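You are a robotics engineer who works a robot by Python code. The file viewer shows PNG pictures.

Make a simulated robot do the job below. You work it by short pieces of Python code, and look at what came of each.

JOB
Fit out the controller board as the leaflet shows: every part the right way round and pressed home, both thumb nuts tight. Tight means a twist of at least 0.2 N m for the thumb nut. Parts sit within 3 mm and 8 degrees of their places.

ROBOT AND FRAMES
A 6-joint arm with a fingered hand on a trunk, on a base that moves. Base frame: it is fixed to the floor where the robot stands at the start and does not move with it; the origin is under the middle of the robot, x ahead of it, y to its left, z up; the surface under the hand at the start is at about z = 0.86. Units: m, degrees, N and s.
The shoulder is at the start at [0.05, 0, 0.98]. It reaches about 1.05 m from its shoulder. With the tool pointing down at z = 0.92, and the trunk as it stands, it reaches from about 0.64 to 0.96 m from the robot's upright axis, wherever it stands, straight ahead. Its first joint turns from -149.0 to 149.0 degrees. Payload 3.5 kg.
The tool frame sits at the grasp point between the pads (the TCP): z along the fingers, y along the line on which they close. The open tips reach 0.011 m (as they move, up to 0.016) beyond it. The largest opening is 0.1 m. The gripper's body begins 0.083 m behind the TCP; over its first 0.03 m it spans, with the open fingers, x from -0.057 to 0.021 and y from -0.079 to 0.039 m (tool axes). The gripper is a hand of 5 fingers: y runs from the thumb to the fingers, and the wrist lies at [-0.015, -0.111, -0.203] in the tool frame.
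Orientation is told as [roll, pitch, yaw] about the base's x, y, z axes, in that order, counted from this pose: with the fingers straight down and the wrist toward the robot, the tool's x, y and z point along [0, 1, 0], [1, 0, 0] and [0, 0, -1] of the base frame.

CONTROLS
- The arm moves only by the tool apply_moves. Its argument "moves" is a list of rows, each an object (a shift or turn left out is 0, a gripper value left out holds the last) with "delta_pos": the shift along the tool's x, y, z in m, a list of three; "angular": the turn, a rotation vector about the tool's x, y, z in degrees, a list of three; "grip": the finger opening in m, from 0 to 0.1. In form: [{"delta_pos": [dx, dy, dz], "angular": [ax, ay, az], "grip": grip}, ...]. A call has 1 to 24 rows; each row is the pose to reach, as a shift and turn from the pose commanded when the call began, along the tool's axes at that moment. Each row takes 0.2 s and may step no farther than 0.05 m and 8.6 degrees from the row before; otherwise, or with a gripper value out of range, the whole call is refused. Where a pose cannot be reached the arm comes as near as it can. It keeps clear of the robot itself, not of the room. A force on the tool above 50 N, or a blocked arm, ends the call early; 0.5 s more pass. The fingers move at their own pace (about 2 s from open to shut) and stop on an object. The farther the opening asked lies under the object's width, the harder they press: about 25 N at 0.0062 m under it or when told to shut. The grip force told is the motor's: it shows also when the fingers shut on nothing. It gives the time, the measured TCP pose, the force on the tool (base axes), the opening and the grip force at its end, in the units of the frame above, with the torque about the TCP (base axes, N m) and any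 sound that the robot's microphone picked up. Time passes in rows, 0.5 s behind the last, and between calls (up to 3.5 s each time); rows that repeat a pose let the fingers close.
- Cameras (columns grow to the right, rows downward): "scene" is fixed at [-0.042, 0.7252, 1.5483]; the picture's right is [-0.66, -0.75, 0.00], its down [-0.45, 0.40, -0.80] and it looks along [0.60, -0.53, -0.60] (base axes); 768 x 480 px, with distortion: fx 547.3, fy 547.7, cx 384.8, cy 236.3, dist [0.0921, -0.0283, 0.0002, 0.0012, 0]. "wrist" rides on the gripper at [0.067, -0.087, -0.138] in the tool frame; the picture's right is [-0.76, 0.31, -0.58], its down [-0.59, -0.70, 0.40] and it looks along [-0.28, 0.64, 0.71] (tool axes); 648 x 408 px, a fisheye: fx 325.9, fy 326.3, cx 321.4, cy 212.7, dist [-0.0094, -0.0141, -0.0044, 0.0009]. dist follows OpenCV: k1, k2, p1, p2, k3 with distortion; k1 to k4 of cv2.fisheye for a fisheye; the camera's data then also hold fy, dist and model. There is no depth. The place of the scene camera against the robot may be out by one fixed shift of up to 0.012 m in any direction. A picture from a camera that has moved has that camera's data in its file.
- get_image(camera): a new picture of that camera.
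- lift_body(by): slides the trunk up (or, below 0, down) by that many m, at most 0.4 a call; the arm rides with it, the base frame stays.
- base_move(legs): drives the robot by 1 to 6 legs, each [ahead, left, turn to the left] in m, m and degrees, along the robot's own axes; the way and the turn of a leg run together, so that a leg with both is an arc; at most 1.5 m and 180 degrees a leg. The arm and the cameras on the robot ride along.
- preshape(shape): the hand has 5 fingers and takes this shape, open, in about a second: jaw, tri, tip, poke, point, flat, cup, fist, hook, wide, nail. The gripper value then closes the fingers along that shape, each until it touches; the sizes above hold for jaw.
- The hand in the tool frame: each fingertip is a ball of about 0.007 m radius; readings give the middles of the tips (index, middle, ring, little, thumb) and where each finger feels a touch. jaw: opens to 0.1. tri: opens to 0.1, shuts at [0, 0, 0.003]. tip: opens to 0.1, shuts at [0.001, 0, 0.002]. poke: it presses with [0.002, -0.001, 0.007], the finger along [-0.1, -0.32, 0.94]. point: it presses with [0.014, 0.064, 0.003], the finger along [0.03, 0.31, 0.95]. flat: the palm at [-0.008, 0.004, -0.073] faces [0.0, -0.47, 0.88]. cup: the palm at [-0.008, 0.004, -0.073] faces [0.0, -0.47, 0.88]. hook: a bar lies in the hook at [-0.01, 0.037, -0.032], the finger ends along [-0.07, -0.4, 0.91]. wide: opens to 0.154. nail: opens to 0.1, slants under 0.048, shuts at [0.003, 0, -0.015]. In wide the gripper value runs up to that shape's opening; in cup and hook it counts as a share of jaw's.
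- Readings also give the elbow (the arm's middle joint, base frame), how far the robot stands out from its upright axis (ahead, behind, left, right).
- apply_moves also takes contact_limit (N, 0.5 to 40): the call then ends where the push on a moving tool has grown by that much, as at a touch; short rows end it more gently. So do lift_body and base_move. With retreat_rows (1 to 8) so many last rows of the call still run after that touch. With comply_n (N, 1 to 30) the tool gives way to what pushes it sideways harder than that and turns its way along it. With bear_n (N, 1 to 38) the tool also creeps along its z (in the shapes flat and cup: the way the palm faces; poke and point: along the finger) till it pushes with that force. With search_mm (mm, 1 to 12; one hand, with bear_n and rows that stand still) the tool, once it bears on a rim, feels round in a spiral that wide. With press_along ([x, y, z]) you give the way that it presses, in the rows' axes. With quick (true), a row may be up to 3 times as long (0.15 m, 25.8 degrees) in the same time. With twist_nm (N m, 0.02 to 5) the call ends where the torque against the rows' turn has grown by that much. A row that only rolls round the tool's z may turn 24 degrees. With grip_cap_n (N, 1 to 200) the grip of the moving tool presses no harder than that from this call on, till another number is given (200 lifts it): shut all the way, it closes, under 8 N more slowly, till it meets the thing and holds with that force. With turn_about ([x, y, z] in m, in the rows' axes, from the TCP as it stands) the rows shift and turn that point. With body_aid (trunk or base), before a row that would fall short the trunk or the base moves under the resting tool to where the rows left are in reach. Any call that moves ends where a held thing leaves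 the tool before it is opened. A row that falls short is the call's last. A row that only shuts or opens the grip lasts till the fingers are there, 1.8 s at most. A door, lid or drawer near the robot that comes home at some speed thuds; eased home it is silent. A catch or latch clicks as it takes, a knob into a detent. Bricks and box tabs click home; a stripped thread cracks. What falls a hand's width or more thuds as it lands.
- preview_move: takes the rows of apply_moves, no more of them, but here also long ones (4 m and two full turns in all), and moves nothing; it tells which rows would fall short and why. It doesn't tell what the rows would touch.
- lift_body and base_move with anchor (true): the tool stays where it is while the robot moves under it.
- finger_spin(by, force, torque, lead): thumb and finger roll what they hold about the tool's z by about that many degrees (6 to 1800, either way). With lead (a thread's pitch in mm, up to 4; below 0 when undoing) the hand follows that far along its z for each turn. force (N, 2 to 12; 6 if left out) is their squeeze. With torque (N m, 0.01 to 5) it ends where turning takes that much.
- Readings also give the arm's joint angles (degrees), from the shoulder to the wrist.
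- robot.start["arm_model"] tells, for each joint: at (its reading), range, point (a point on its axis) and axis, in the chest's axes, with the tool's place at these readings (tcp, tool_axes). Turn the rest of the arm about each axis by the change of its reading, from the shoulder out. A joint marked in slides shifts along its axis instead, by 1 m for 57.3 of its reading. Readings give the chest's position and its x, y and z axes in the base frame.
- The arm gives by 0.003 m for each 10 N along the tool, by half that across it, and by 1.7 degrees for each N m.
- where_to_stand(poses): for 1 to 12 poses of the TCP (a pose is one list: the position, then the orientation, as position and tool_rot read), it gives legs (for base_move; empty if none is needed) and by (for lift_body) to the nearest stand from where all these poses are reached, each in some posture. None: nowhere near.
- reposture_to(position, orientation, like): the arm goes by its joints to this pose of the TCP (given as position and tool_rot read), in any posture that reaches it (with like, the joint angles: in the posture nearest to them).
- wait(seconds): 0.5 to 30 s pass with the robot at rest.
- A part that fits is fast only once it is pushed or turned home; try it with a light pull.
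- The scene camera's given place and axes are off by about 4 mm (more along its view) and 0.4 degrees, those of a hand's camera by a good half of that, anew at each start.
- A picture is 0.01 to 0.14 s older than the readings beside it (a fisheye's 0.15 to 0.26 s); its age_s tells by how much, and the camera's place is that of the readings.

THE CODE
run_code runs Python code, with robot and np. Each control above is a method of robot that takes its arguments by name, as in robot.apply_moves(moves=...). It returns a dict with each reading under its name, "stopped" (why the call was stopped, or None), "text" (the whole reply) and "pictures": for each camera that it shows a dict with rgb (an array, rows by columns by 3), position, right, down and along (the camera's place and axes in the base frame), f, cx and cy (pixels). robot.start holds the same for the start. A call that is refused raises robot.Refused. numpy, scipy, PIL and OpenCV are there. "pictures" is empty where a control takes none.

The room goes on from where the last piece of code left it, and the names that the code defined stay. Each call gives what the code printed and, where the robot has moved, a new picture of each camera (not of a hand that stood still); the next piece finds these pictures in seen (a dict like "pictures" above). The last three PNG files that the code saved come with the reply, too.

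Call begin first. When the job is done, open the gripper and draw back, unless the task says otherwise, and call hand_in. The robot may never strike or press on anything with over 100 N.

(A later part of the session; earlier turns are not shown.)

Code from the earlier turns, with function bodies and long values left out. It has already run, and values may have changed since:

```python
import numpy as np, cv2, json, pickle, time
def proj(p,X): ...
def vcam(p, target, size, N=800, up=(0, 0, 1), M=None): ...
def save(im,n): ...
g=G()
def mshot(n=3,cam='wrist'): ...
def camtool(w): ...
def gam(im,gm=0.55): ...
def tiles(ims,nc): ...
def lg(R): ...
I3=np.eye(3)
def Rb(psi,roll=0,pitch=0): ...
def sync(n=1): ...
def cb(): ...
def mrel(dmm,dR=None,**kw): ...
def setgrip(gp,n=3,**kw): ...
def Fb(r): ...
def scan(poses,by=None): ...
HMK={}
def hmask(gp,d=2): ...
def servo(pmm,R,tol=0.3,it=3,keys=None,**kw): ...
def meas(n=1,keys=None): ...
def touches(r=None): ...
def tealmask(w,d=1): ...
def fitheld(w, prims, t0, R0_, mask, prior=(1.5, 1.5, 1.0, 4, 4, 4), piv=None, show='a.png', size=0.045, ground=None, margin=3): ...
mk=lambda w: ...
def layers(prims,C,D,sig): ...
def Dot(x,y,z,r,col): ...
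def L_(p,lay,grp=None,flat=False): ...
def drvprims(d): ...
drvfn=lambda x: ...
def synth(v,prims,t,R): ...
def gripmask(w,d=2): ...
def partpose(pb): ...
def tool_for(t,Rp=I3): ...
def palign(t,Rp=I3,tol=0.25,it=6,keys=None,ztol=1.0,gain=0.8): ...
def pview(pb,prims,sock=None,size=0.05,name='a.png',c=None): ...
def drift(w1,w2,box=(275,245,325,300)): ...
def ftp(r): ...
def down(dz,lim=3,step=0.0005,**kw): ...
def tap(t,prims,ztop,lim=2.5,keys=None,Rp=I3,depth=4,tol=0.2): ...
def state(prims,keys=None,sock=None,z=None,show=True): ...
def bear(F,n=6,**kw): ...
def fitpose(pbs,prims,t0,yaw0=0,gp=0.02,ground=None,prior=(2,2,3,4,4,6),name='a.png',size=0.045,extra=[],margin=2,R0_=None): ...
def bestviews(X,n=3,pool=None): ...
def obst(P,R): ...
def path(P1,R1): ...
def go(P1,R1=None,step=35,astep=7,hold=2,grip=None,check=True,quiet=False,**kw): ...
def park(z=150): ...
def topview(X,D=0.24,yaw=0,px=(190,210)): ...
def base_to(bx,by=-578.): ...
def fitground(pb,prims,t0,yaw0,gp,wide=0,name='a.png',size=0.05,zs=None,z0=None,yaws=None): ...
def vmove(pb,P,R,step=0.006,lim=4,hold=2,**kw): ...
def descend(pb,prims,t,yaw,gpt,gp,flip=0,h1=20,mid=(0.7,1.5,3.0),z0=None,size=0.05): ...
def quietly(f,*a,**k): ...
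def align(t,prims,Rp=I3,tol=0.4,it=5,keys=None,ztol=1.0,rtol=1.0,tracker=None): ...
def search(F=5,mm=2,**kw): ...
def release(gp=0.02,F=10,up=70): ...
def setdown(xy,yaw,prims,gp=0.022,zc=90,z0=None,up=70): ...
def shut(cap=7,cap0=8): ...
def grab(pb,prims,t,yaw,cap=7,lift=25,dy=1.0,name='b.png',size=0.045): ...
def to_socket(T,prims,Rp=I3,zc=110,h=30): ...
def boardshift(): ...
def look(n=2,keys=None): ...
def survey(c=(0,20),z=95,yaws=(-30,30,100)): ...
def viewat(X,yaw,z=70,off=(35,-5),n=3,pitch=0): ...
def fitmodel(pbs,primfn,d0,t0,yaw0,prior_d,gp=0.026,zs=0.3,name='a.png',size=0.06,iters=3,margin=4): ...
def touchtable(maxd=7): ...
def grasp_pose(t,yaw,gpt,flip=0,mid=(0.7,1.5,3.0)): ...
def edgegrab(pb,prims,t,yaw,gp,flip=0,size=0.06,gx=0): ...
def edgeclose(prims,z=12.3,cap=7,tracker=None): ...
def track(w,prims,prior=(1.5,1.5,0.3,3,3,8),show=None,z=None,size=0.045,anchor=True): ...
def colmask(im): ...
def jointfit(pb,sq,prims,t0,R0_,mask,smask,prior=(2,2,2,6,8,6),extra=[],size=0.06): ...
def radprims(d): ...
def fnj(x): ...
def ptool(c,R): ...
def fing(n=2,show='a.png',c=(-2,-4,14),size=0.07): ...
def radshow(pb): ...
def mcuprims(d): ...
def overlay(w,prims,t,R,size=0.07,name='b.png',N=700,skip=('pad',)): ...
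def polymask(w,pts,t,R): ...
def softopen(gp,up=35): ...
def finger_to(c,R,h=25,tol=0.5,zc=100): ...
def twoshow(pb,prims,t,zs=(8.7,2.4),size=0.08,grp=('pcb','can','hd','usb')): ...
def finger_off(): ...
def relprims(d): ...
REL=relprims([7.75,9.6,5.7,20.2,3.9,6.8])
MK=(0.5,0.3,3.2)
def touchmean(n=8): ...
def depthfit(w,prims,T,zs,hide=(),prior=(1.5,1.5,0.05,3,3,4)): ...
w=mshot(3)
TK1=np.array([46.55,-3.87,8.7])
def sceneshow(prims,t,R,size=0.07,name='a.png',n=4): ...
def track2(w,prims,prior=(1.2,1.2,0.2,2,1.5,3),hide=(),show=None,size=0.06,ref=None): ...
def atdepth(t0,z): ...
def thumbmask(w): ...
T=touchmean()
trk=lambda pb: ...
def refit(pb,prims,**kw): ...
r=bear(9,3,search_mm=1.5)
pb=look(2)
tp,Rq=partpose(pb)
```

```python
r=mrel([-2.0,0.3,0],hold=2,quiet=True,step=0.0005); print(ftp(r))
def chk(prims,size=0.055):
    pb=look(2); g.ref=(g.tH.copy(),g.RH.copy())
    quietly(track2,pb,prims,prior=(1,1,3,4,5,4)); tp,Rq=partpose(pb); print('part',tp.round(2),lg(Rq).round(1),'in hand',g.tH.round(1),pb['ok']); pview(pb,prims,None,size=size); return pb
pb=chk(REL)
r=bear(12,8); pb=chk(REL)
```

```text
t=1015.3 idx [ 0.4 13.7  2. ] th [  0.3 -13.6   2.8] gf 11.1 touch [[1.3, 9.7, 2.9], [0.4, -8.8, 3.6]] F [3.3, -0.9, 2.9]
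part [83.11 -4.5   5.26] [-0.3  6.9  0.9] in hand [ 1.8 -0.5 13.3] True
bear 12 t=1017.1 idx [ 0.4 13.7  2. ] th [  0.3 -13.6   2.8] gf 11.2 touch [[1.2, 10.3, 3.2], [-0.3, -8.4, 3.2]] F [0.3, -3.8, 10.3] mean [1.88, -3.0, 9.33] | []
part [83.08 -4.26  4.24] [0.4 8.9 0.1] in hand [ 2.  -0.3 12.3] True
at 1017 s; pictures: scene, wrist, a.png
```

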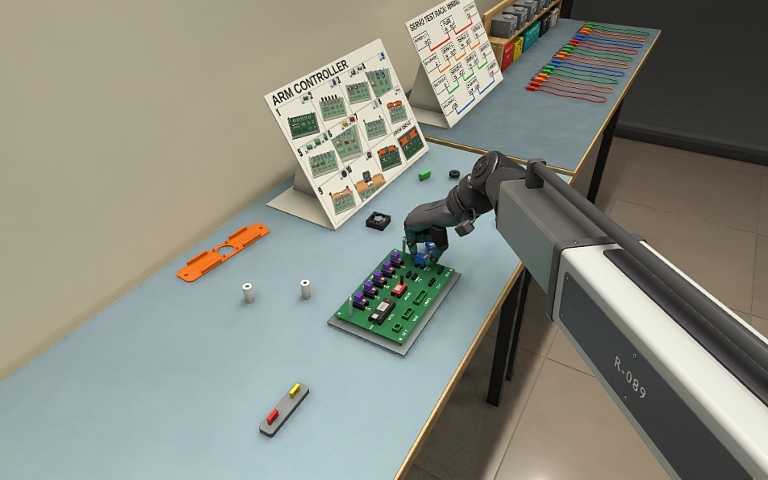

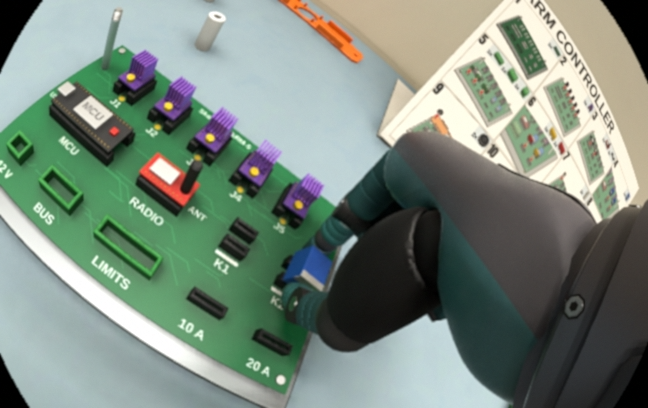

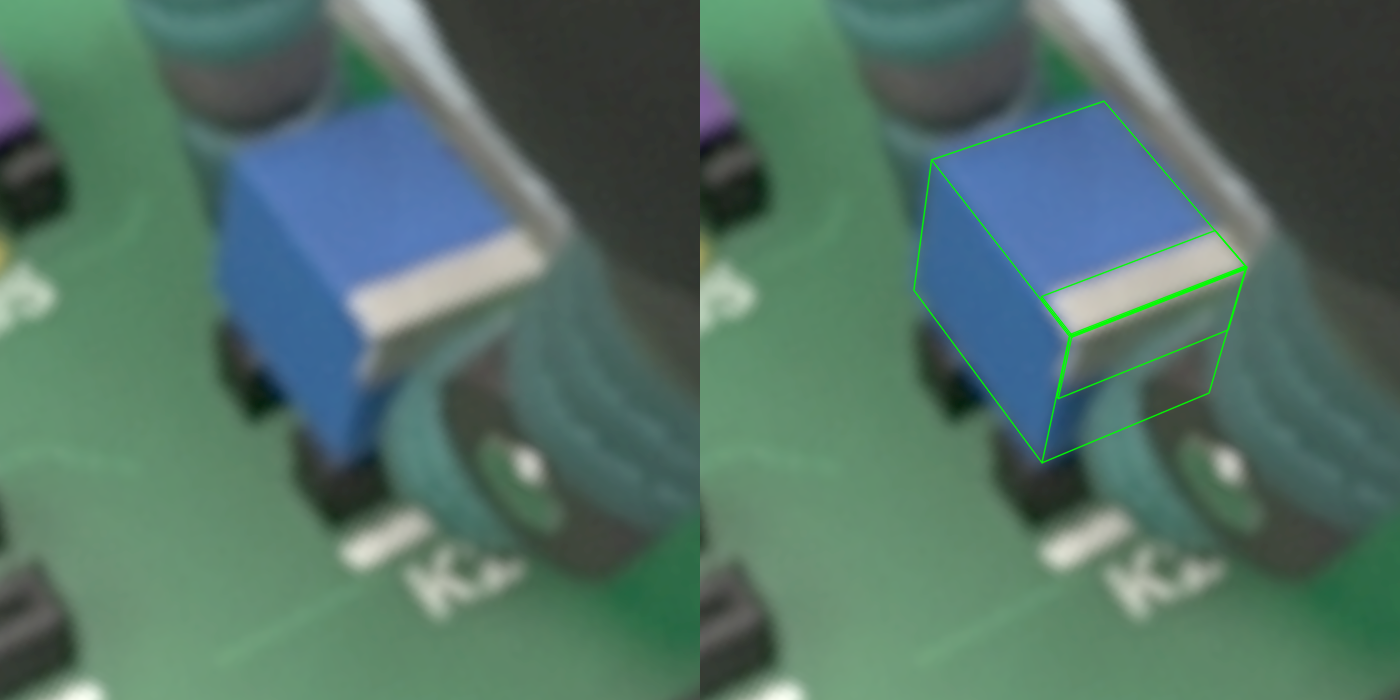

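```python
r=mrel([-0.8,0,0],[0,-8,0],hold=2,quiet=True,step=0.0005,astep=1.5); print(ftp(r),[l for l in r['text'].split('\n') if 'heard' in l])
pb=chk(REL)
r=bear(12,6); pb=chk(REL)
```

```text
t=1018.8 idx [ 1.2 15.   3.1] th [  0.2 -12.6   2.1] gf 11.3 touch [[1.1, 10.2, 3.3], [0.1, -8.5, 2.3]] F [-0.8, -2.6, 7.0] ['heard: snap']
part [82.17 -5.85  4.24] [-3.4  0.6  0.6] in hand [ 2.9 -0.7 10.3] True
bear 12 t=1020.2 idx [ 1.2 15.   3.1] th [  0.2 -12.6   2.1] gf 11.0 touch [[1.0, 10.4, 3.7], [-0.1, -8.1, 1.8]] F [-1.0, -2.2, 11.1] mean [-1.36, -2.54, 10.83] | []
part [82.96 -4.68  2.91] [-2.6 -0.1  0.5] in hand [ 2.1  0.1 11. ] True
at 1020 s; pictures: scene, wrist, a.png
```

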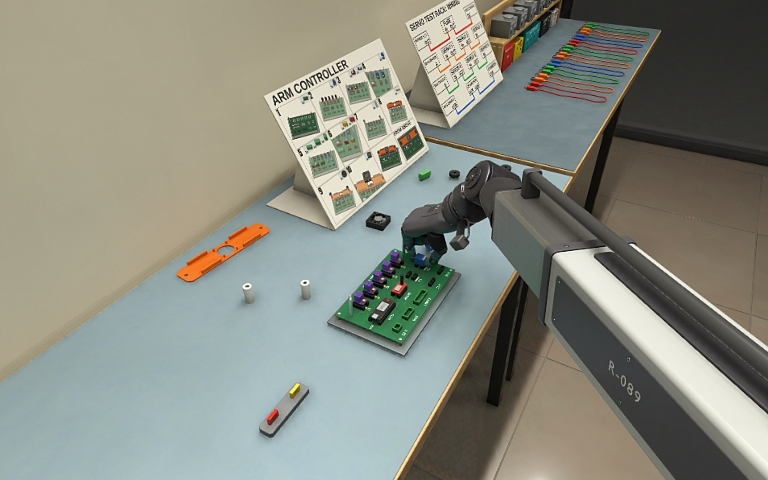

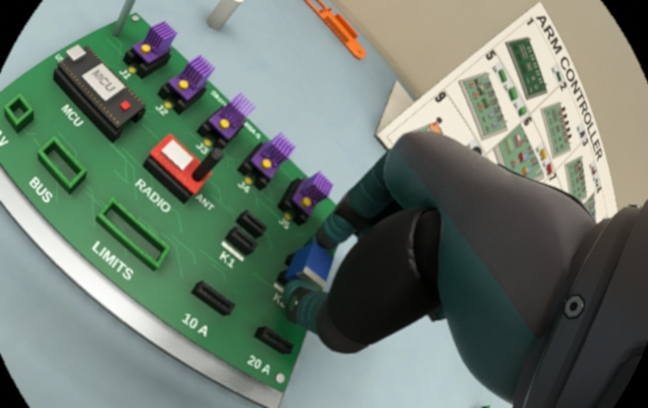

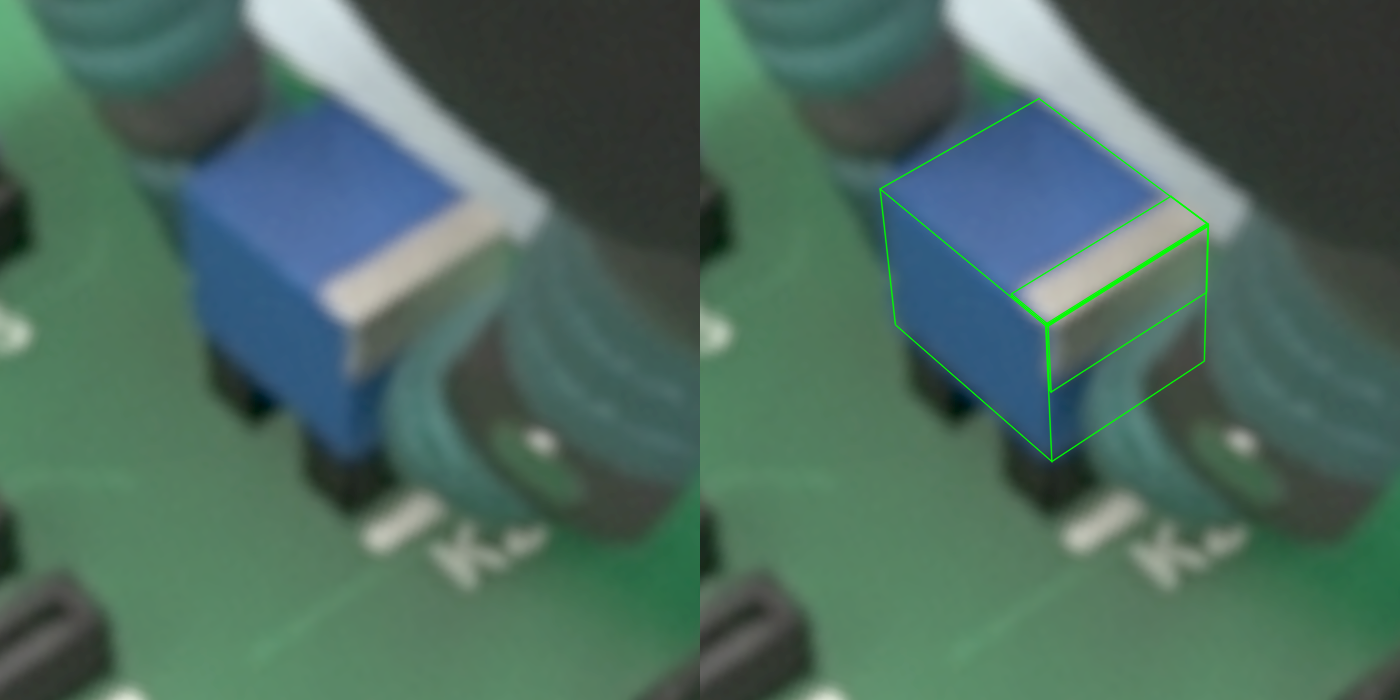

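```python
r=mrel([0.5,0,2.5],quiet=True,hold=1); print(ftp(r))
softopen(0.028,up=40); sync(1)
P0,R0_=cb(); go([P0[0],P0[1],85],R0_,quiet=True,hold=0,check=False)
V=[]
go([110,15,80],Rb(0,pitch=1),quiet=True); V.append(look(3))
go([105,-25,80],Rb(-60,pitch=1),quiet=True); V.append(look(3))
print([v['ok'] for v in V])
out=fitpose(V,REL,[83.36,-3.9,3.0],0,gp=0.028,prior=(3,3,3,6,6,6),size=0.05,name='b.png')
go([175,15,75],Rb(-35,pitch=1),quiet=True); pb=look(3)
t,yaw=fitground(pb,REL,[162,11],-35,0.028,wide=6)
```

```text
t=1020.7 idx [ 1.2 15.   3.1] th [  1.5 -13.1   2. ] gf 11.4 touch [[1.9, 11.4, 2.8], [0.5, -7.3, 2.2]] F [-1.9, -0.9, 7.6]
t=1025.9 idx [-0.2 21.7  4.6] th [  1.1 -20.7   3.8] gf 0.1 touch [None, [3.5, -23.0, 12.6]] F [0.5, 1.3, 4.3]
None
[True, True]
pose [82.61 -3.73  3.38] tilt [0.8 0.5] yaw 0.9 sd [0.15 0.15 0.13 0.43 0.41 0.16] [6.8 9.2]
ground pose [160.97  11.45 -19.91] yaw -34.1 sd [0.07 0.04 0.15 0.26] [5.7] board
at 1034 s; pictures: scene, wrist, b.png, a.png
```

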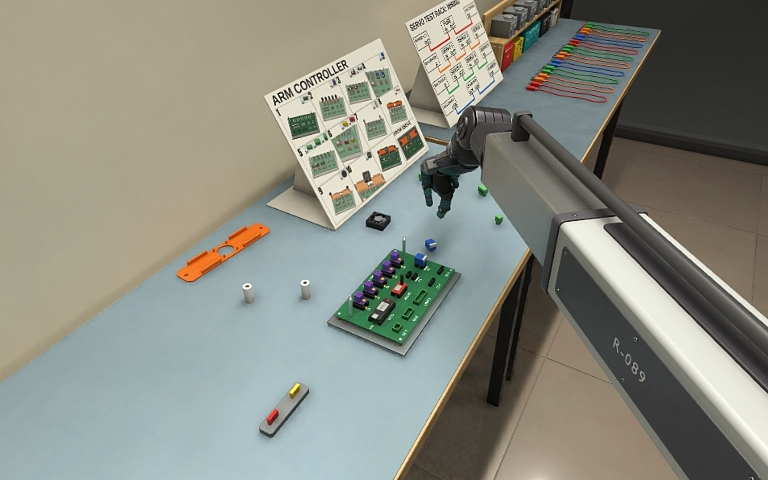

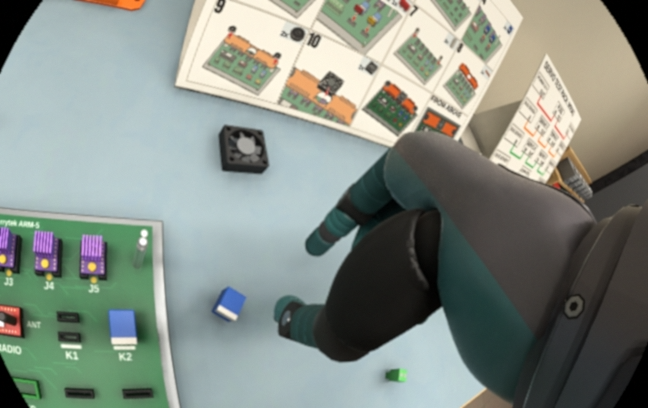

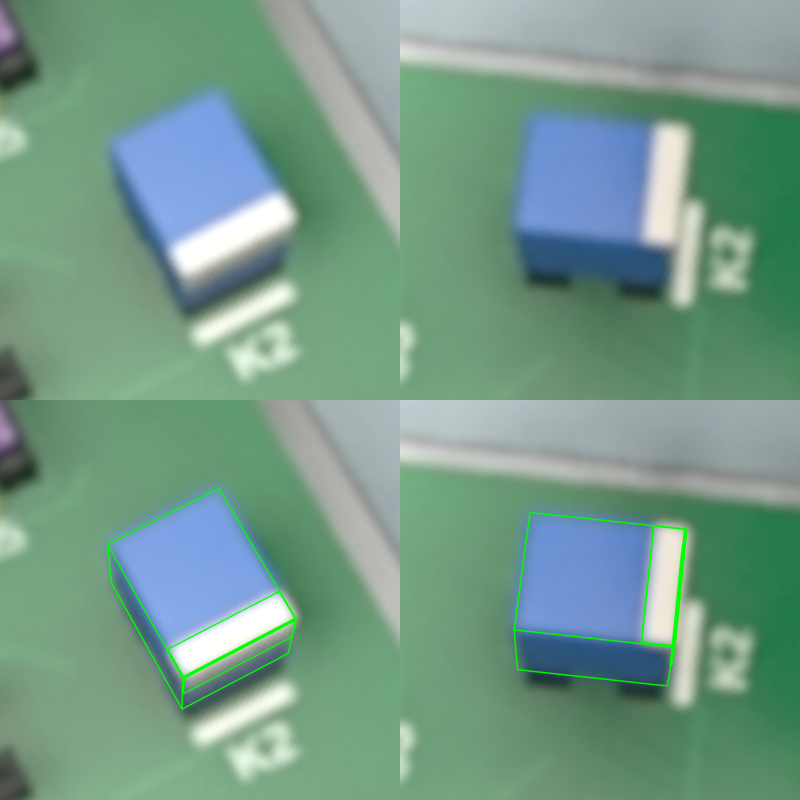

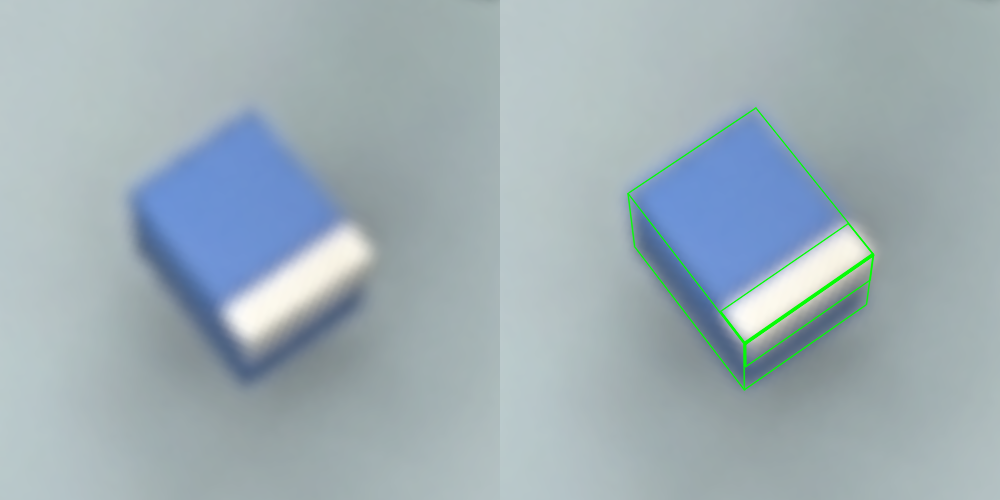

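```python
P,R=grasp_pose(t,yaw,[0,0,14.5],0,mid=MK); r=vmove(pb,P+[0,0,45],R,step=0.01,grip=0.029)
pb=look(3); t,yaw=fitground(pb,REL,t,yaw,0.029,size=0.05)
pb,t,yaw=descend(pb,REL,t,yaw,[0,0,14.5],0.029,mid=MK,h1=22)
g.mask=None
grab(pb,REL,t,yaw,cap=7,lift=12,dy=0)
T=touchmean(); w=mshot(3); g.mask=thumbmask(w); o=depthfit(w,REL,T,(16,17,18))
```

```text
ground pose [161.16  11.58 -19.98] yaw -34.2 sd [0.08 0.04 0.15 0.26] [7.] board
ground pose [161.12  11.44 -20.  ] yaw -34.6 sd [0.09 0.05 0.15 0.28] [6.7] board
ground pose [160.88  11.47 -19.99] yaw -35.1 sd [0.11 0.05 0.15 0.36] [9.6] board
left to go (tool axes) [ 0.36 -1.3  -0.  ] [ 0.3 -0.3 -0.2] t=1039.4 idx [-0.2 21.7  4.6] th [  2.2 -24.1   2.7] gf 0.0 touch None F [-0.1, -0.3, 0.6]
tH at table [ 0.85 -0.62 17.69]
t=1041.5 idx [ 1.  14.2  2.9] th [ -0.4 -14.2   2.9] gf 7.8 touch [[1.1, 8.6, 3.1], [-0.7, -10.2, 3.1]] F [0.4, 0.2, 0.2]
t=1042.1 idx [ 1.  14.2  2.9] th [ -0.4 -14.2   2.9] gf 7.1 touch [[0.8, 9.2, 2.3], [-0.1, -10.1, 2.5]] F [-0.2, -0.6, 0.1]
t=1043.2 idx [ 1.  14.2  2.9] th [ -0.4 -14.2   2.9] gf 7.3 touch [[0.7, 9.1, 2.0], [0.1, -9.8, 2.6]] F [0.4, 0.0, 0.3] None
held dx [ 0.36  0.09  0.32  0.88  0.7  -2.21] sd [0.11 0.18 0.26 0.45 0.44 0.33] e [9.1] t [ 1.31 -0.77 17.98] rot vs nominal [-0.5  0.7 -2. ]
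touch [[1.09, 8.94, 2.85], [0.36, -10.11, 3.05]] sd 0.39 mid [ 0.72 -0.59  2.95] tips mid [ 0.57 -0.27  2.75]
16 [ 2.5  -2.66 16.01] [2.1 0.5 2. ] pinch in part [ 1.59  1.66 13.14]
17 [ 2.27 -1.98 17.  ] [1.8 1.  2. ] pinch in part [ 1.26  1.01 14.12]
18 [ 1.89 -1.26 18.  ] [1.5 1.1 1.9] pinch in part [ 0.85  0.32 15.08]
at 1047 s; pictures: scene, wrist, a.png, b.png
```

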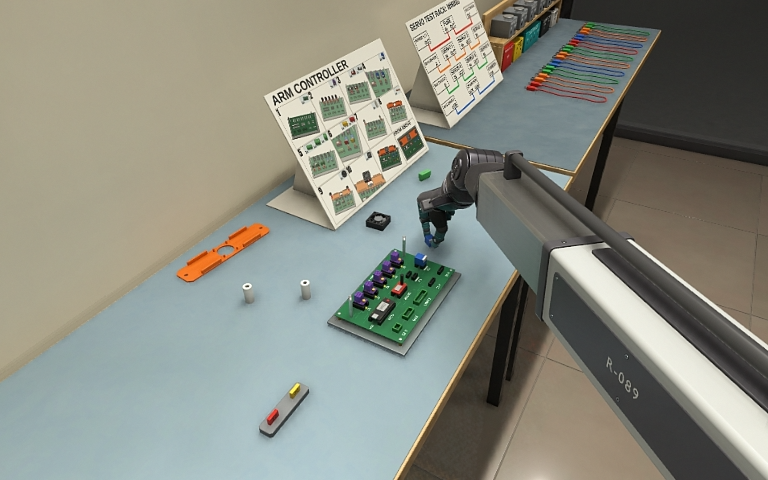

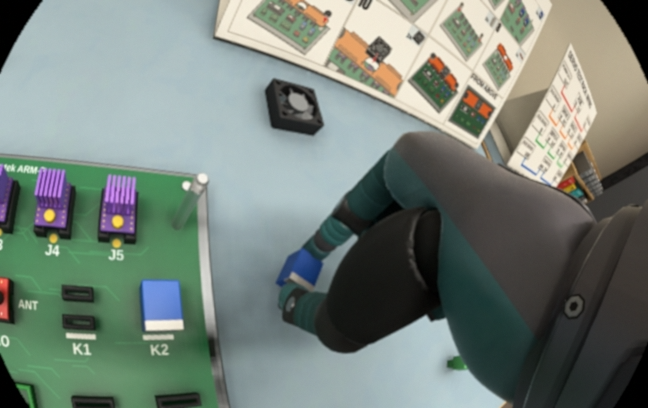

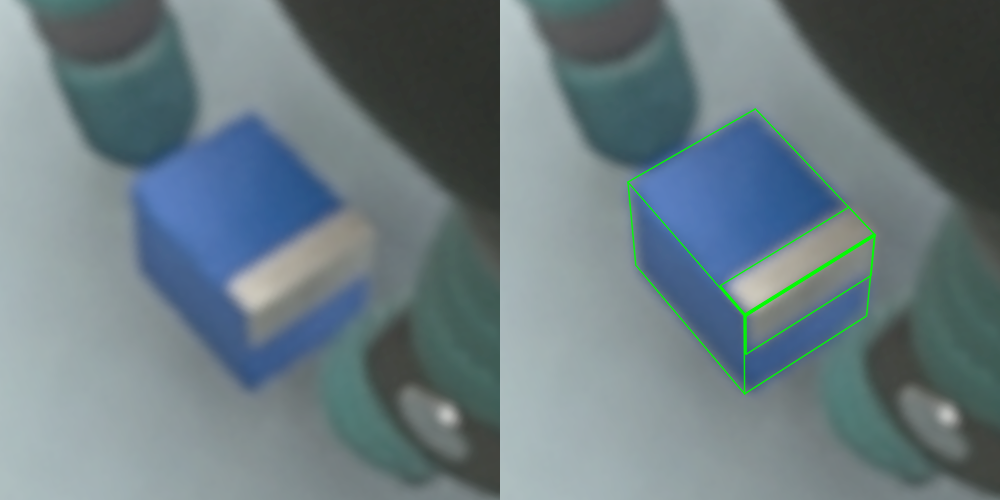

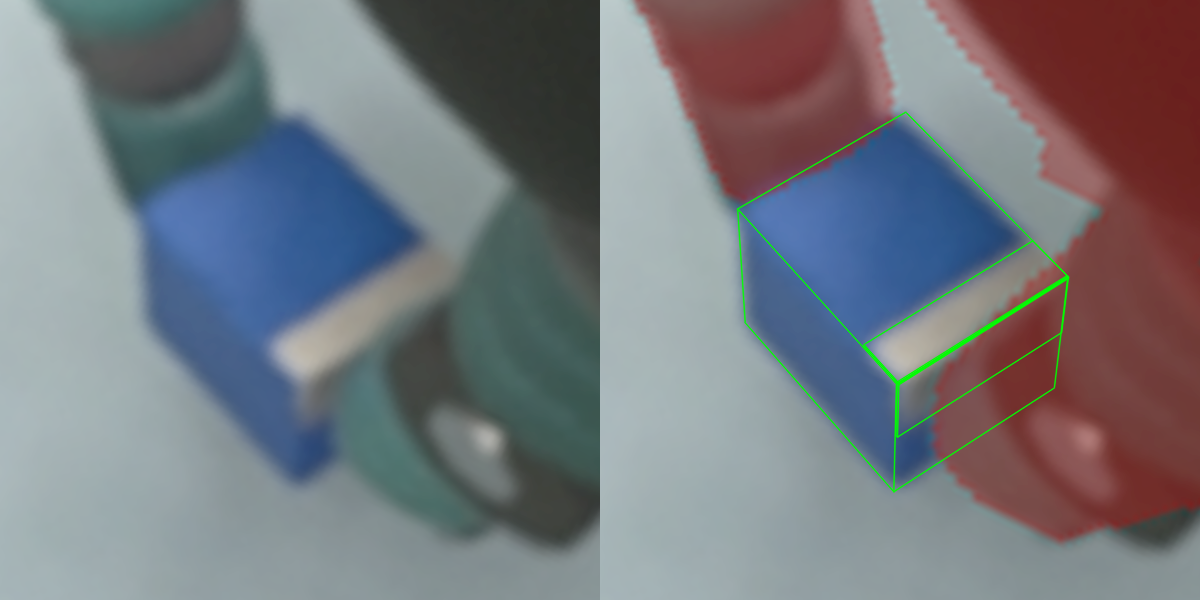

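```python
g.tH,g.RH=o[2][2],o[2][3]; g.ref=(g.tH.copy(),g.RH.copy())
r=setgrip(0.0,3,grip_cap_n=10); print(ftp(r))
to_socket(TK1,REL,zc=100,h=25)
trk=lambda pb:track2(pb,REL,prior=(1.0,1.0,0.05,3,2,3))
pb=look(3); trk(pb)
P,R=tool_for([46.5,-3.87,14],I3); r=vmove(pb,P,R,step=0.004); print(r['stopped'],ftp(r))
pb=align([46.5,-3.87,10.8],REL,tol=0.35,it=6,tracker=trk)
pview(pb,REL,None,size=0.055); print(ftp(g.r))
```

```text
t=1048.0 idx [ 1.  14.2  2.9] th [ -0.4 -14.6   2.5] gf 10.7 touch [[1.4, 9.0, 2.4], [0.1, -10.6, 3.7]] F [0.2, -0.2, 0.0]
at [46.9 -3.4 53.2] yaw 1.7 F [-0.7, 0.1, 0.1] gf 10.1
held dx [-0.52  0.08  0.    0.09 -0.9  -2.28] sd [0.05 0.07 0.05 0.44 0.42 0.28] e [7.6] t [ 1.13 -1.26 18.02] rot vs nominal [ 1.6  0.2 -0.4]
None t=1053.7 idx [ 0.4 15.2  2.8] th [ -0.2 -13.9   1.2] gf 10.6 touch [[-0.1, 11.5, 3.1], [0.6, -8.8, 1.0]] F [0.1, -0.8, -0.3]
 part err [-0.48 -0.89 -3.42] [ 1.8  1.4 -0.9] | in hand [ 0.2 -0.3 18. ] [ 3.5 -0.9 -1.4]
 part err [-0.31  0.02  0.31] [-0.3 -0.2  0.2] | in hand [ 0.2 -0.1 18. ] [ 3.3 -1.  -1.4]
t=1054.7 idx [ 0.4 15.2  2.8] th [ -0.2 -13.9   1.2] gf 10.3 touch [[0.7, 11.6, 2.4], [-0.2, -9.4, 2.2]] F [0.6, 1.3, 0.1]
at 1055 s; pictures: scene, wrist, a.png
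```

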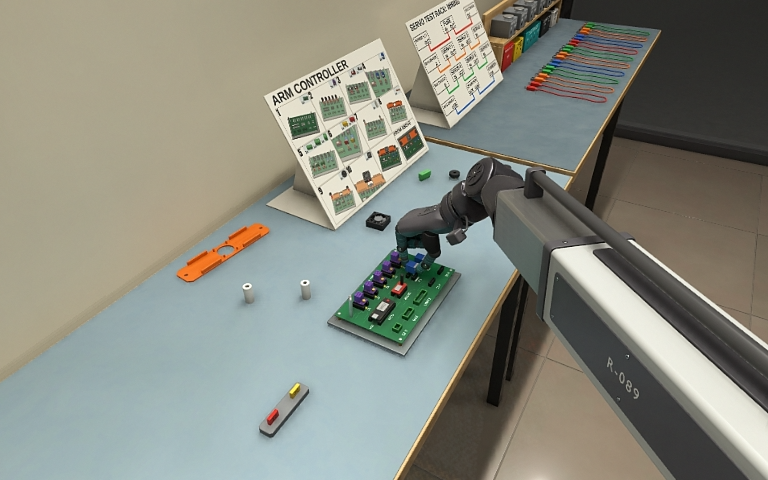

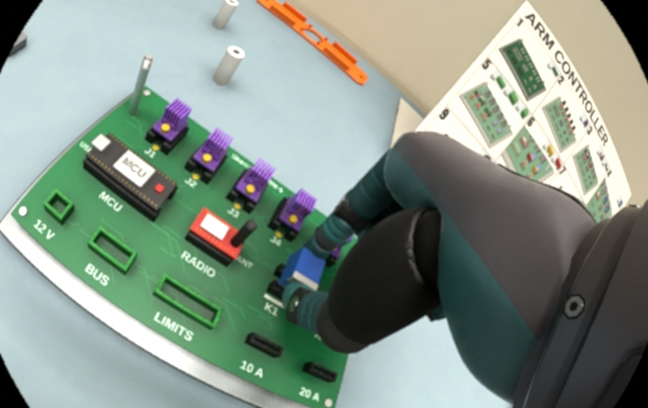

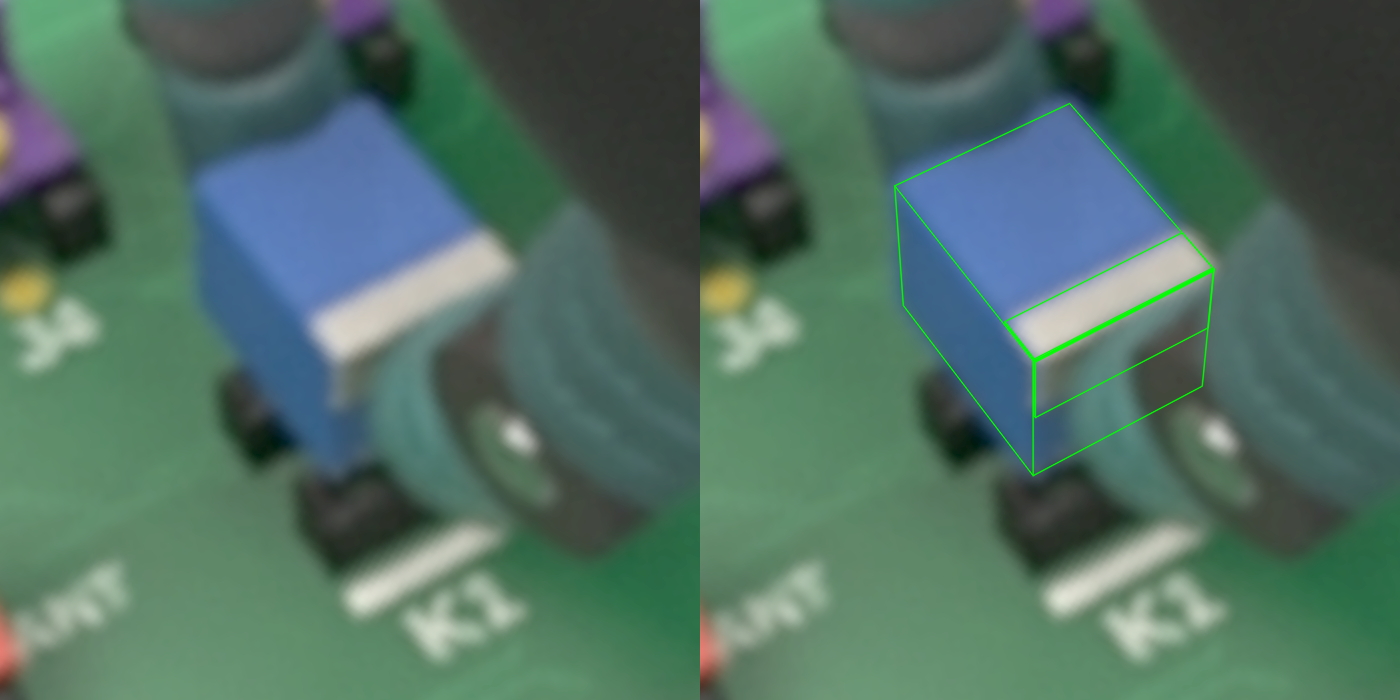

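```python
r=down(6,lim=2.5,step=0.0005); pb=look(2); print('rigid',partpose(pb)[0].round(2))
r=bear(6,6); pb=chk(REL)
if 'snap' not in r['text'] and abs(lg(partpose(pb)[1])[:2]).max()<5:
    r=bear(11,8); pb=chk(REL)
```

```text
stopped: stopped in row 7: the force on the tool changed by as much as was asked; the commanded pos
t=1056.7 idx [ 0.5 13.5  2.8] th [ -0.8 -14.    3.3] gf 10.3 touch [[0.4, 9.3, 2.6], [0.5, -8.7, 2.8]] F [0.3, -0.8, 0.9] Fb [0.9 0.  0.9] []
rigid [47.03 -3.68  8.24]
bear 6 t=1058.2 idx [ 0.5 13.5  2.8] th [ -0.8 -14.    3.3] gf 10.2 touch [[-0.7, 10.0, 2.7], [0.2, -9.3, 2.2]] F [-1.5, -2.8, 6.5] mean [-1.51, -0.41, 3.96] | []
part [46.73 -4.79  7.95] [-0.3  1.3  0.6] in hand [ 0.6 -1.3 16.7] True
bear 11 t=1060.0 idx [ 0.5 13.5  2.8] th [  0.8 -13.8   2. ] gf 10.5 touch [[1.1, 9.3, 3.2], [0.7, -8.9, 3.2]] F [-2.6, -5.0, 10.5] mean [-2.38, -2.84, 9.17] | []
part [46.65 -4.85  7.39] [-0.1  4.7  0.2] in hand [ 1.4 -1.5 15.5] True
at 1060 s; pictures: scene, wrist, a.png
```

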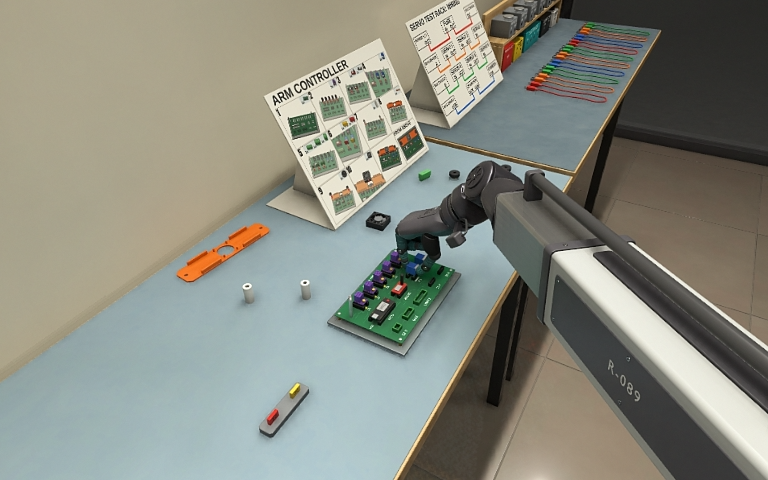

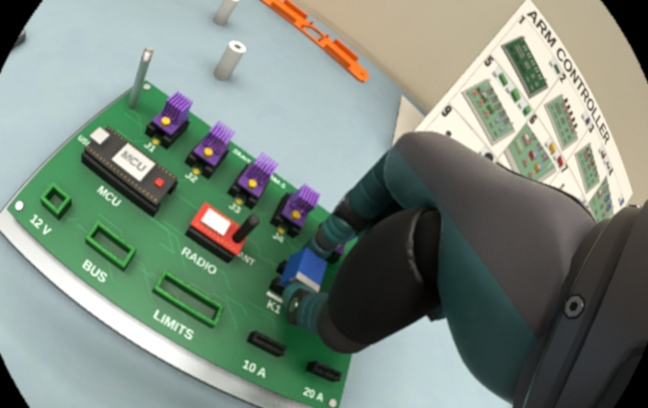

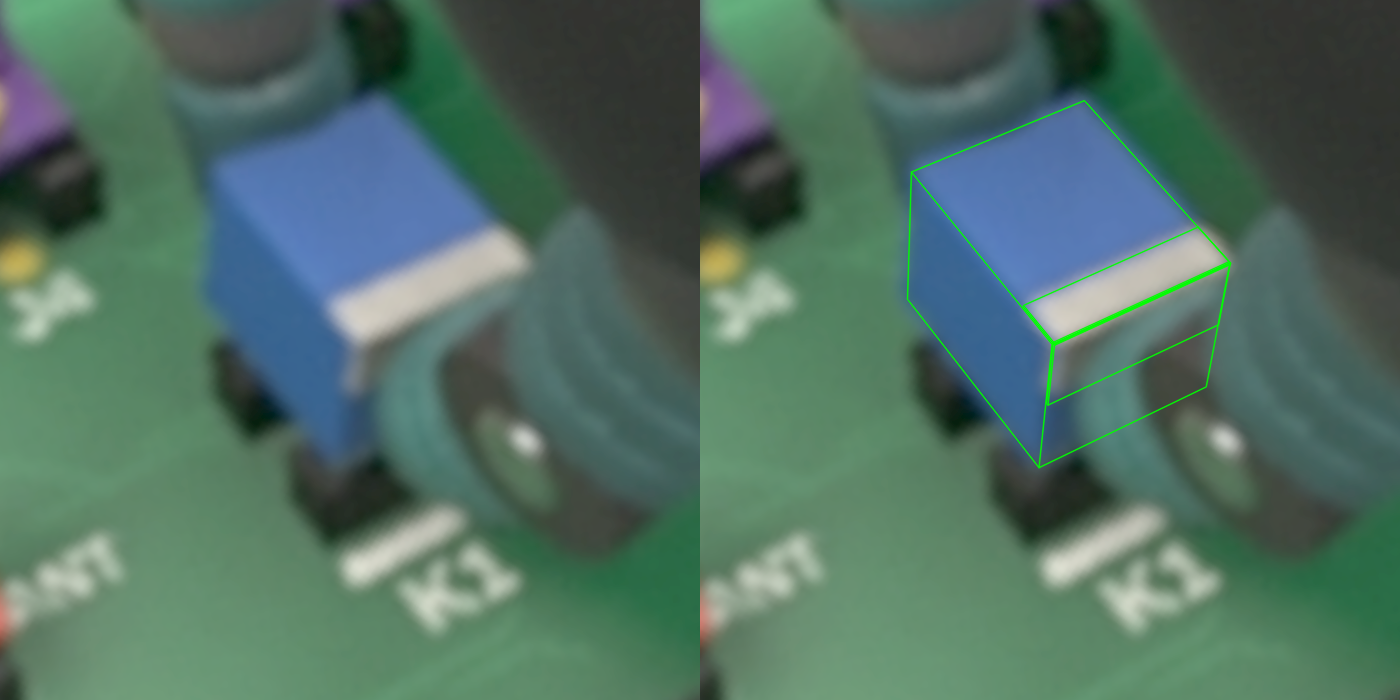

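```python
r=mrel([0.3,-0.3,1.5],hold=2,quiet=True,step=0.0005); print(ftp(r),Fb(r).round(1))
r=bear(9,3,search_mm=1.2); pb=chk(REL); print(Fb(g.r).round(1))
```

```text
t=1061.2 idx [ 0.5 13.5  2.8] th [ -0.4 -14.8   2.8] gf 10.1 touch [[1.1, 9.4, 2.5], [-0.2, -9.6, 2.8]] F [-0.1, -2.2, 6.7] [ 2.  -0.8  6.7]
bear 9 t=1077.6 idx [ 0.5 13.5  2.8] th [  0.4 -13.7   2.3] gf 9.9 touch [[1.3, 9.7, 2.6], [0.5, -8.9, 2.6]] F [-0.1, -1.2, 9.0] mean [-0.66, -0.91, 5.13] | ['the tool went since the first touch: [0.0005, -0.0005, -0.0025]']
part [46.82 -4.93  5.93] [-1.6  5.4  0.4] in hand [ 1.5 -1.8 15.1] True
[ 1.1 -0.5  9. ]
at 1078 s; pictures: scene, wrist, a.png
```

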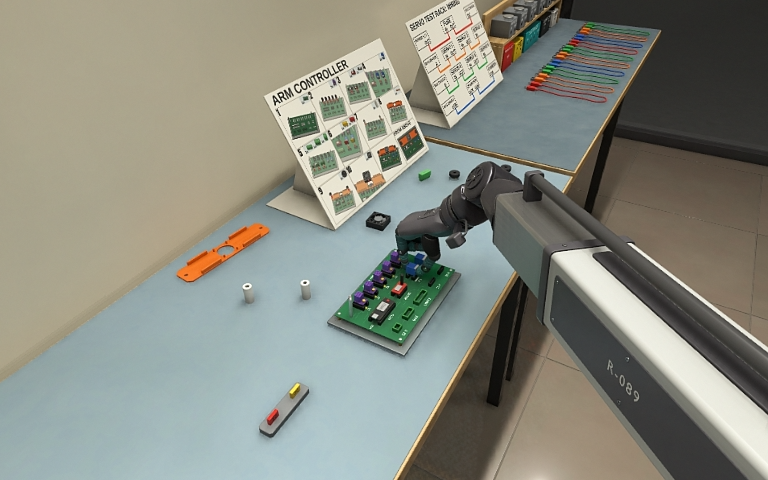

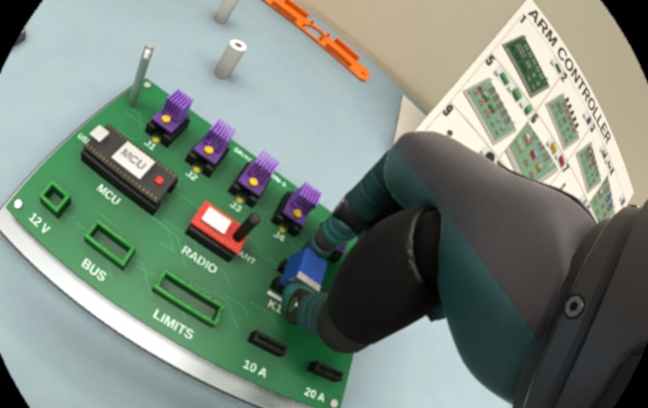

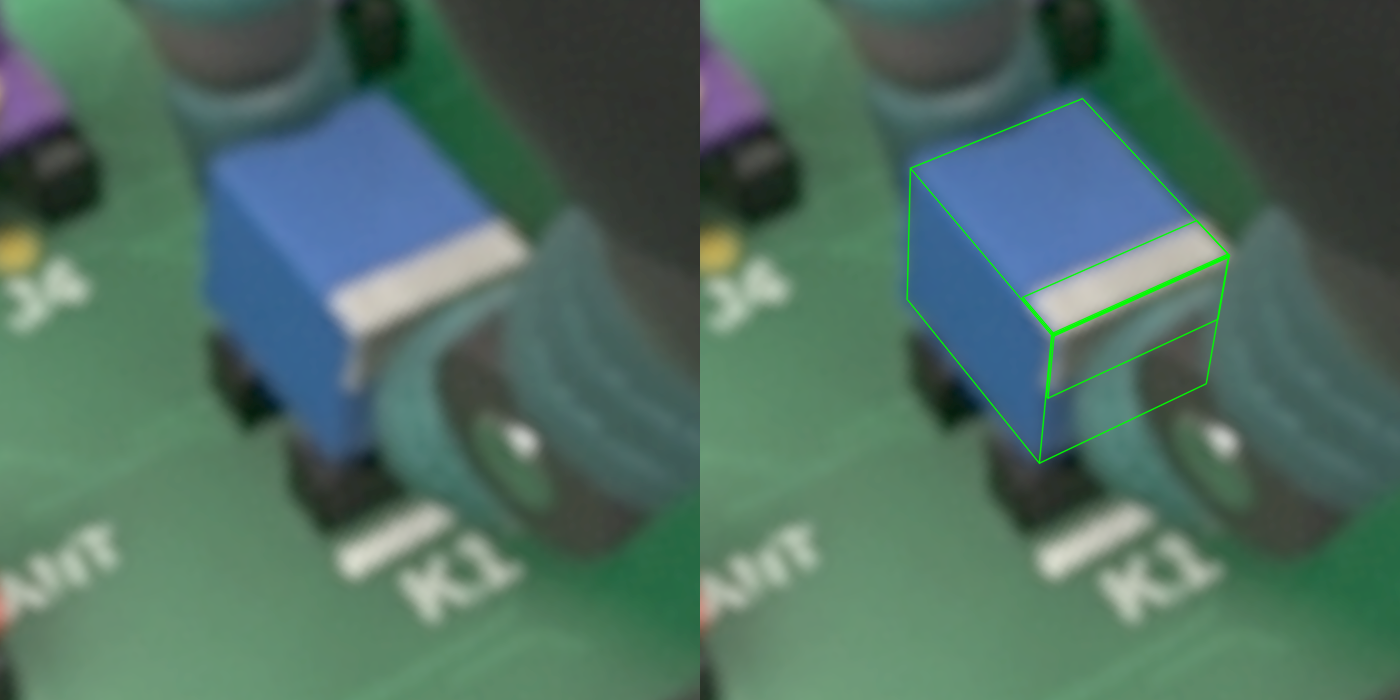

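```python
r=mrel([-1.0,0,0],[0,-5,0],hold=2,quiet=True,step=0.0005,astep=1.5); print(ftp(r),[l for l in r['text'].split('\n') if 'heard' in l])
pb=chk(REL)
r=bear(12,8); pb=chk(REL)
```

```text
t=1078.9 idx [ 0.5 13.5  2.8] th [ -0.6 -14.9   2.7] gf 10.0 touch [[1.1, 10.2, 3.5], [-0.3, -8.6, 3.3]] F [-0.7, -2.1, 9.6] []
part [46.87 -4.62  5.14] [0.6 1.5 0.1] in hand [ 1.8 -1.1 15.3] True
bear 12 t=1080.7 idx [ 0.5 13.5  2.8] th [ -0.6 -14.9   2.7] gf 10.5 touch [[0.8, 10.3, 3.1], [0.1, -8.9, 3.3]] F [-2.1, -1.4, 12.6] mean [-0.87, -1.01, 10.16] | ['heard: snap']
part [46.77 -4.96  3.18] [-1.9 -0.8 -0.5] in hand [ 1.4 -1.9 14.6] True
at 1081 s; pictures: scene, wrist, a.png
```

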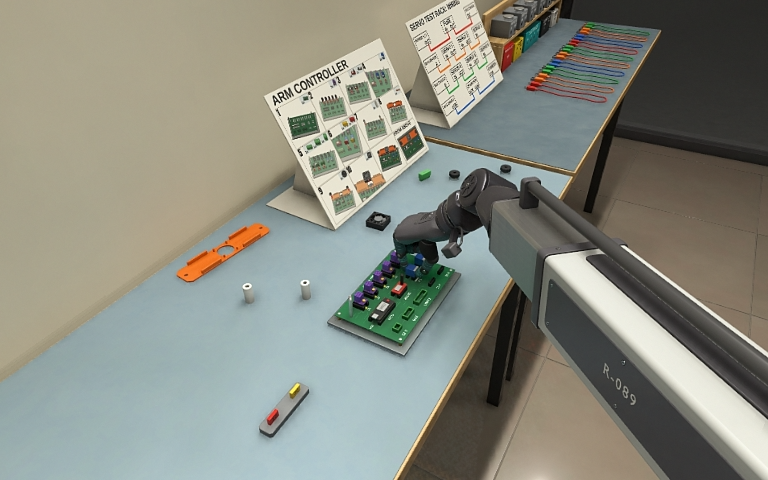

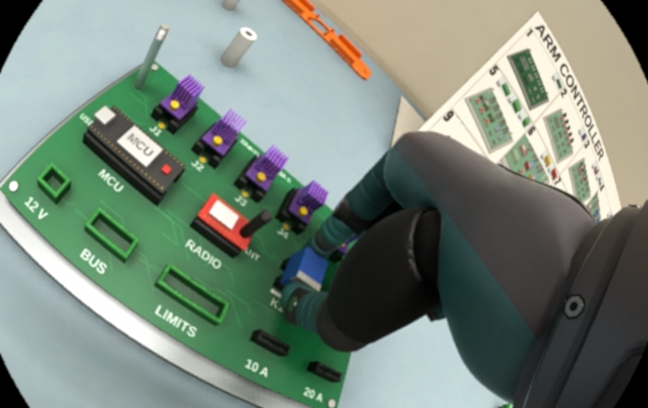

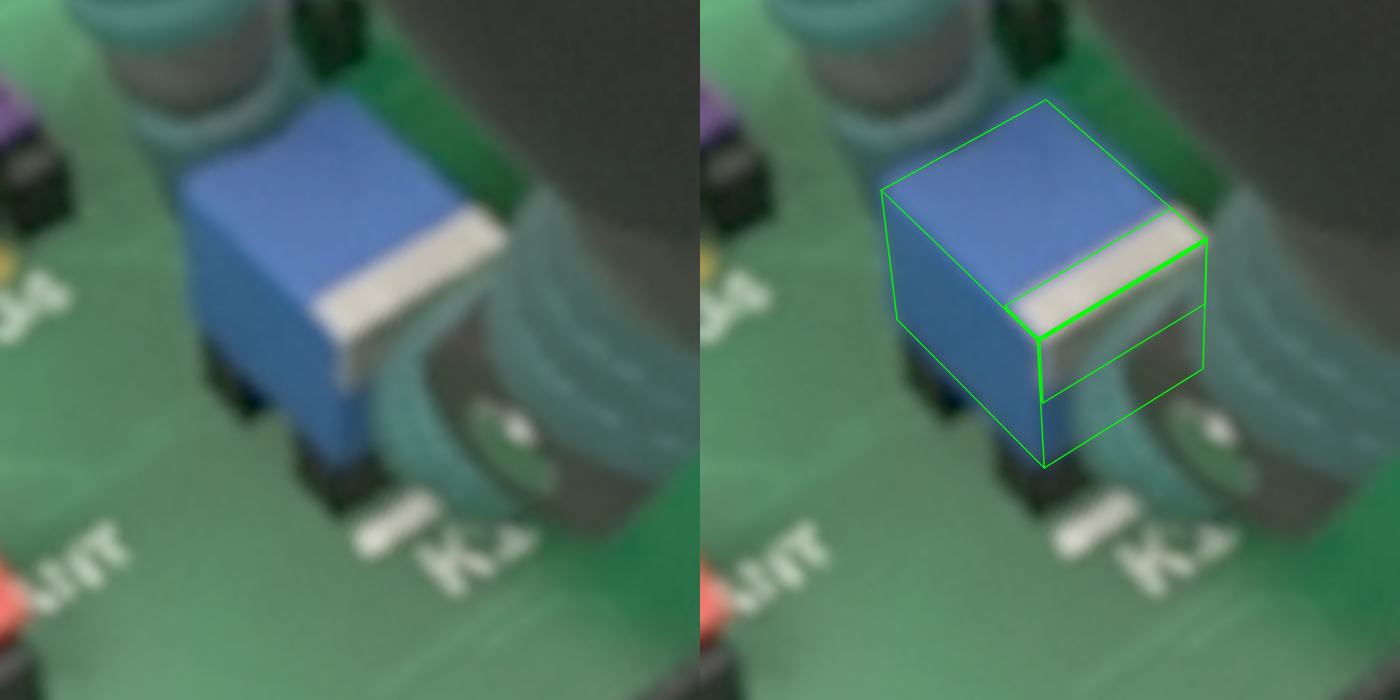

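```python
r=mrel([0,0.3,3.5],quiet=True,hold=1); print(ftp(r))
softopen(0.028,up=40); sync(1)
P0,R0_=cb(); go([P0[0],P0[1],85],R0_,quiet=True,hold=0,check=False)
V=[]
go([75,10,80],Rb(0,pitch=1),quiet=True); V.append(look(3))
go([70,-25,80],Rb(-60,pitch=1),quiet=True); V.append(look(3))
print([v['ok'] for v in V])
out=fitpose(V,REL,[46.5,-3.9,3.0],0,gp=0.028,prior=(3,3,3,6,6,6),size=0.05,name='b.png')
TV=[]
for P_,y_ in (([20,-60,55],-60),([10,-35,50],-10),([-35,-30,50],5)):
    try: go(P_,Rb(y_,pitch=1),quiet=True); TV.append(look(3)); print(TV[-1]['ok'])
    except RuntimeError as e: print(e)
save(tiles([gam(vcam(v,np.array([x_,-44.5,4])*1e-3,0.055,450)['rgb'],0.7) for v in TV for x_ in (-82.5,-44.5,2.3)],3),'a.png')
```

```text
t=1081.2 idx [ 0.5 13.5  2.8] th [ -0.6 -14.9   2.7] gf 9.9 touch [[1.0, 10.2, 2.5], [0.8, -9.8, 2.4]] F [-0.9, -1.1, 5.7]
t=1086.1 idx [ 0.  21.3  3.8] th [ -0.8 -22.3   2.4] gf 0.1 touch None F [-0.3, 0.0, 0.6]
None
[True, True]
pose [46.21 -3.74  3.68] tilt [2.1 0.1] yaw 0.9 sd [0.15 0.16 0.12 0.44 0.42 0.17] [ 7.2 11. ]
True
True
True
at 1096 s; pictures: scene, wrist, b.png, a.png
```

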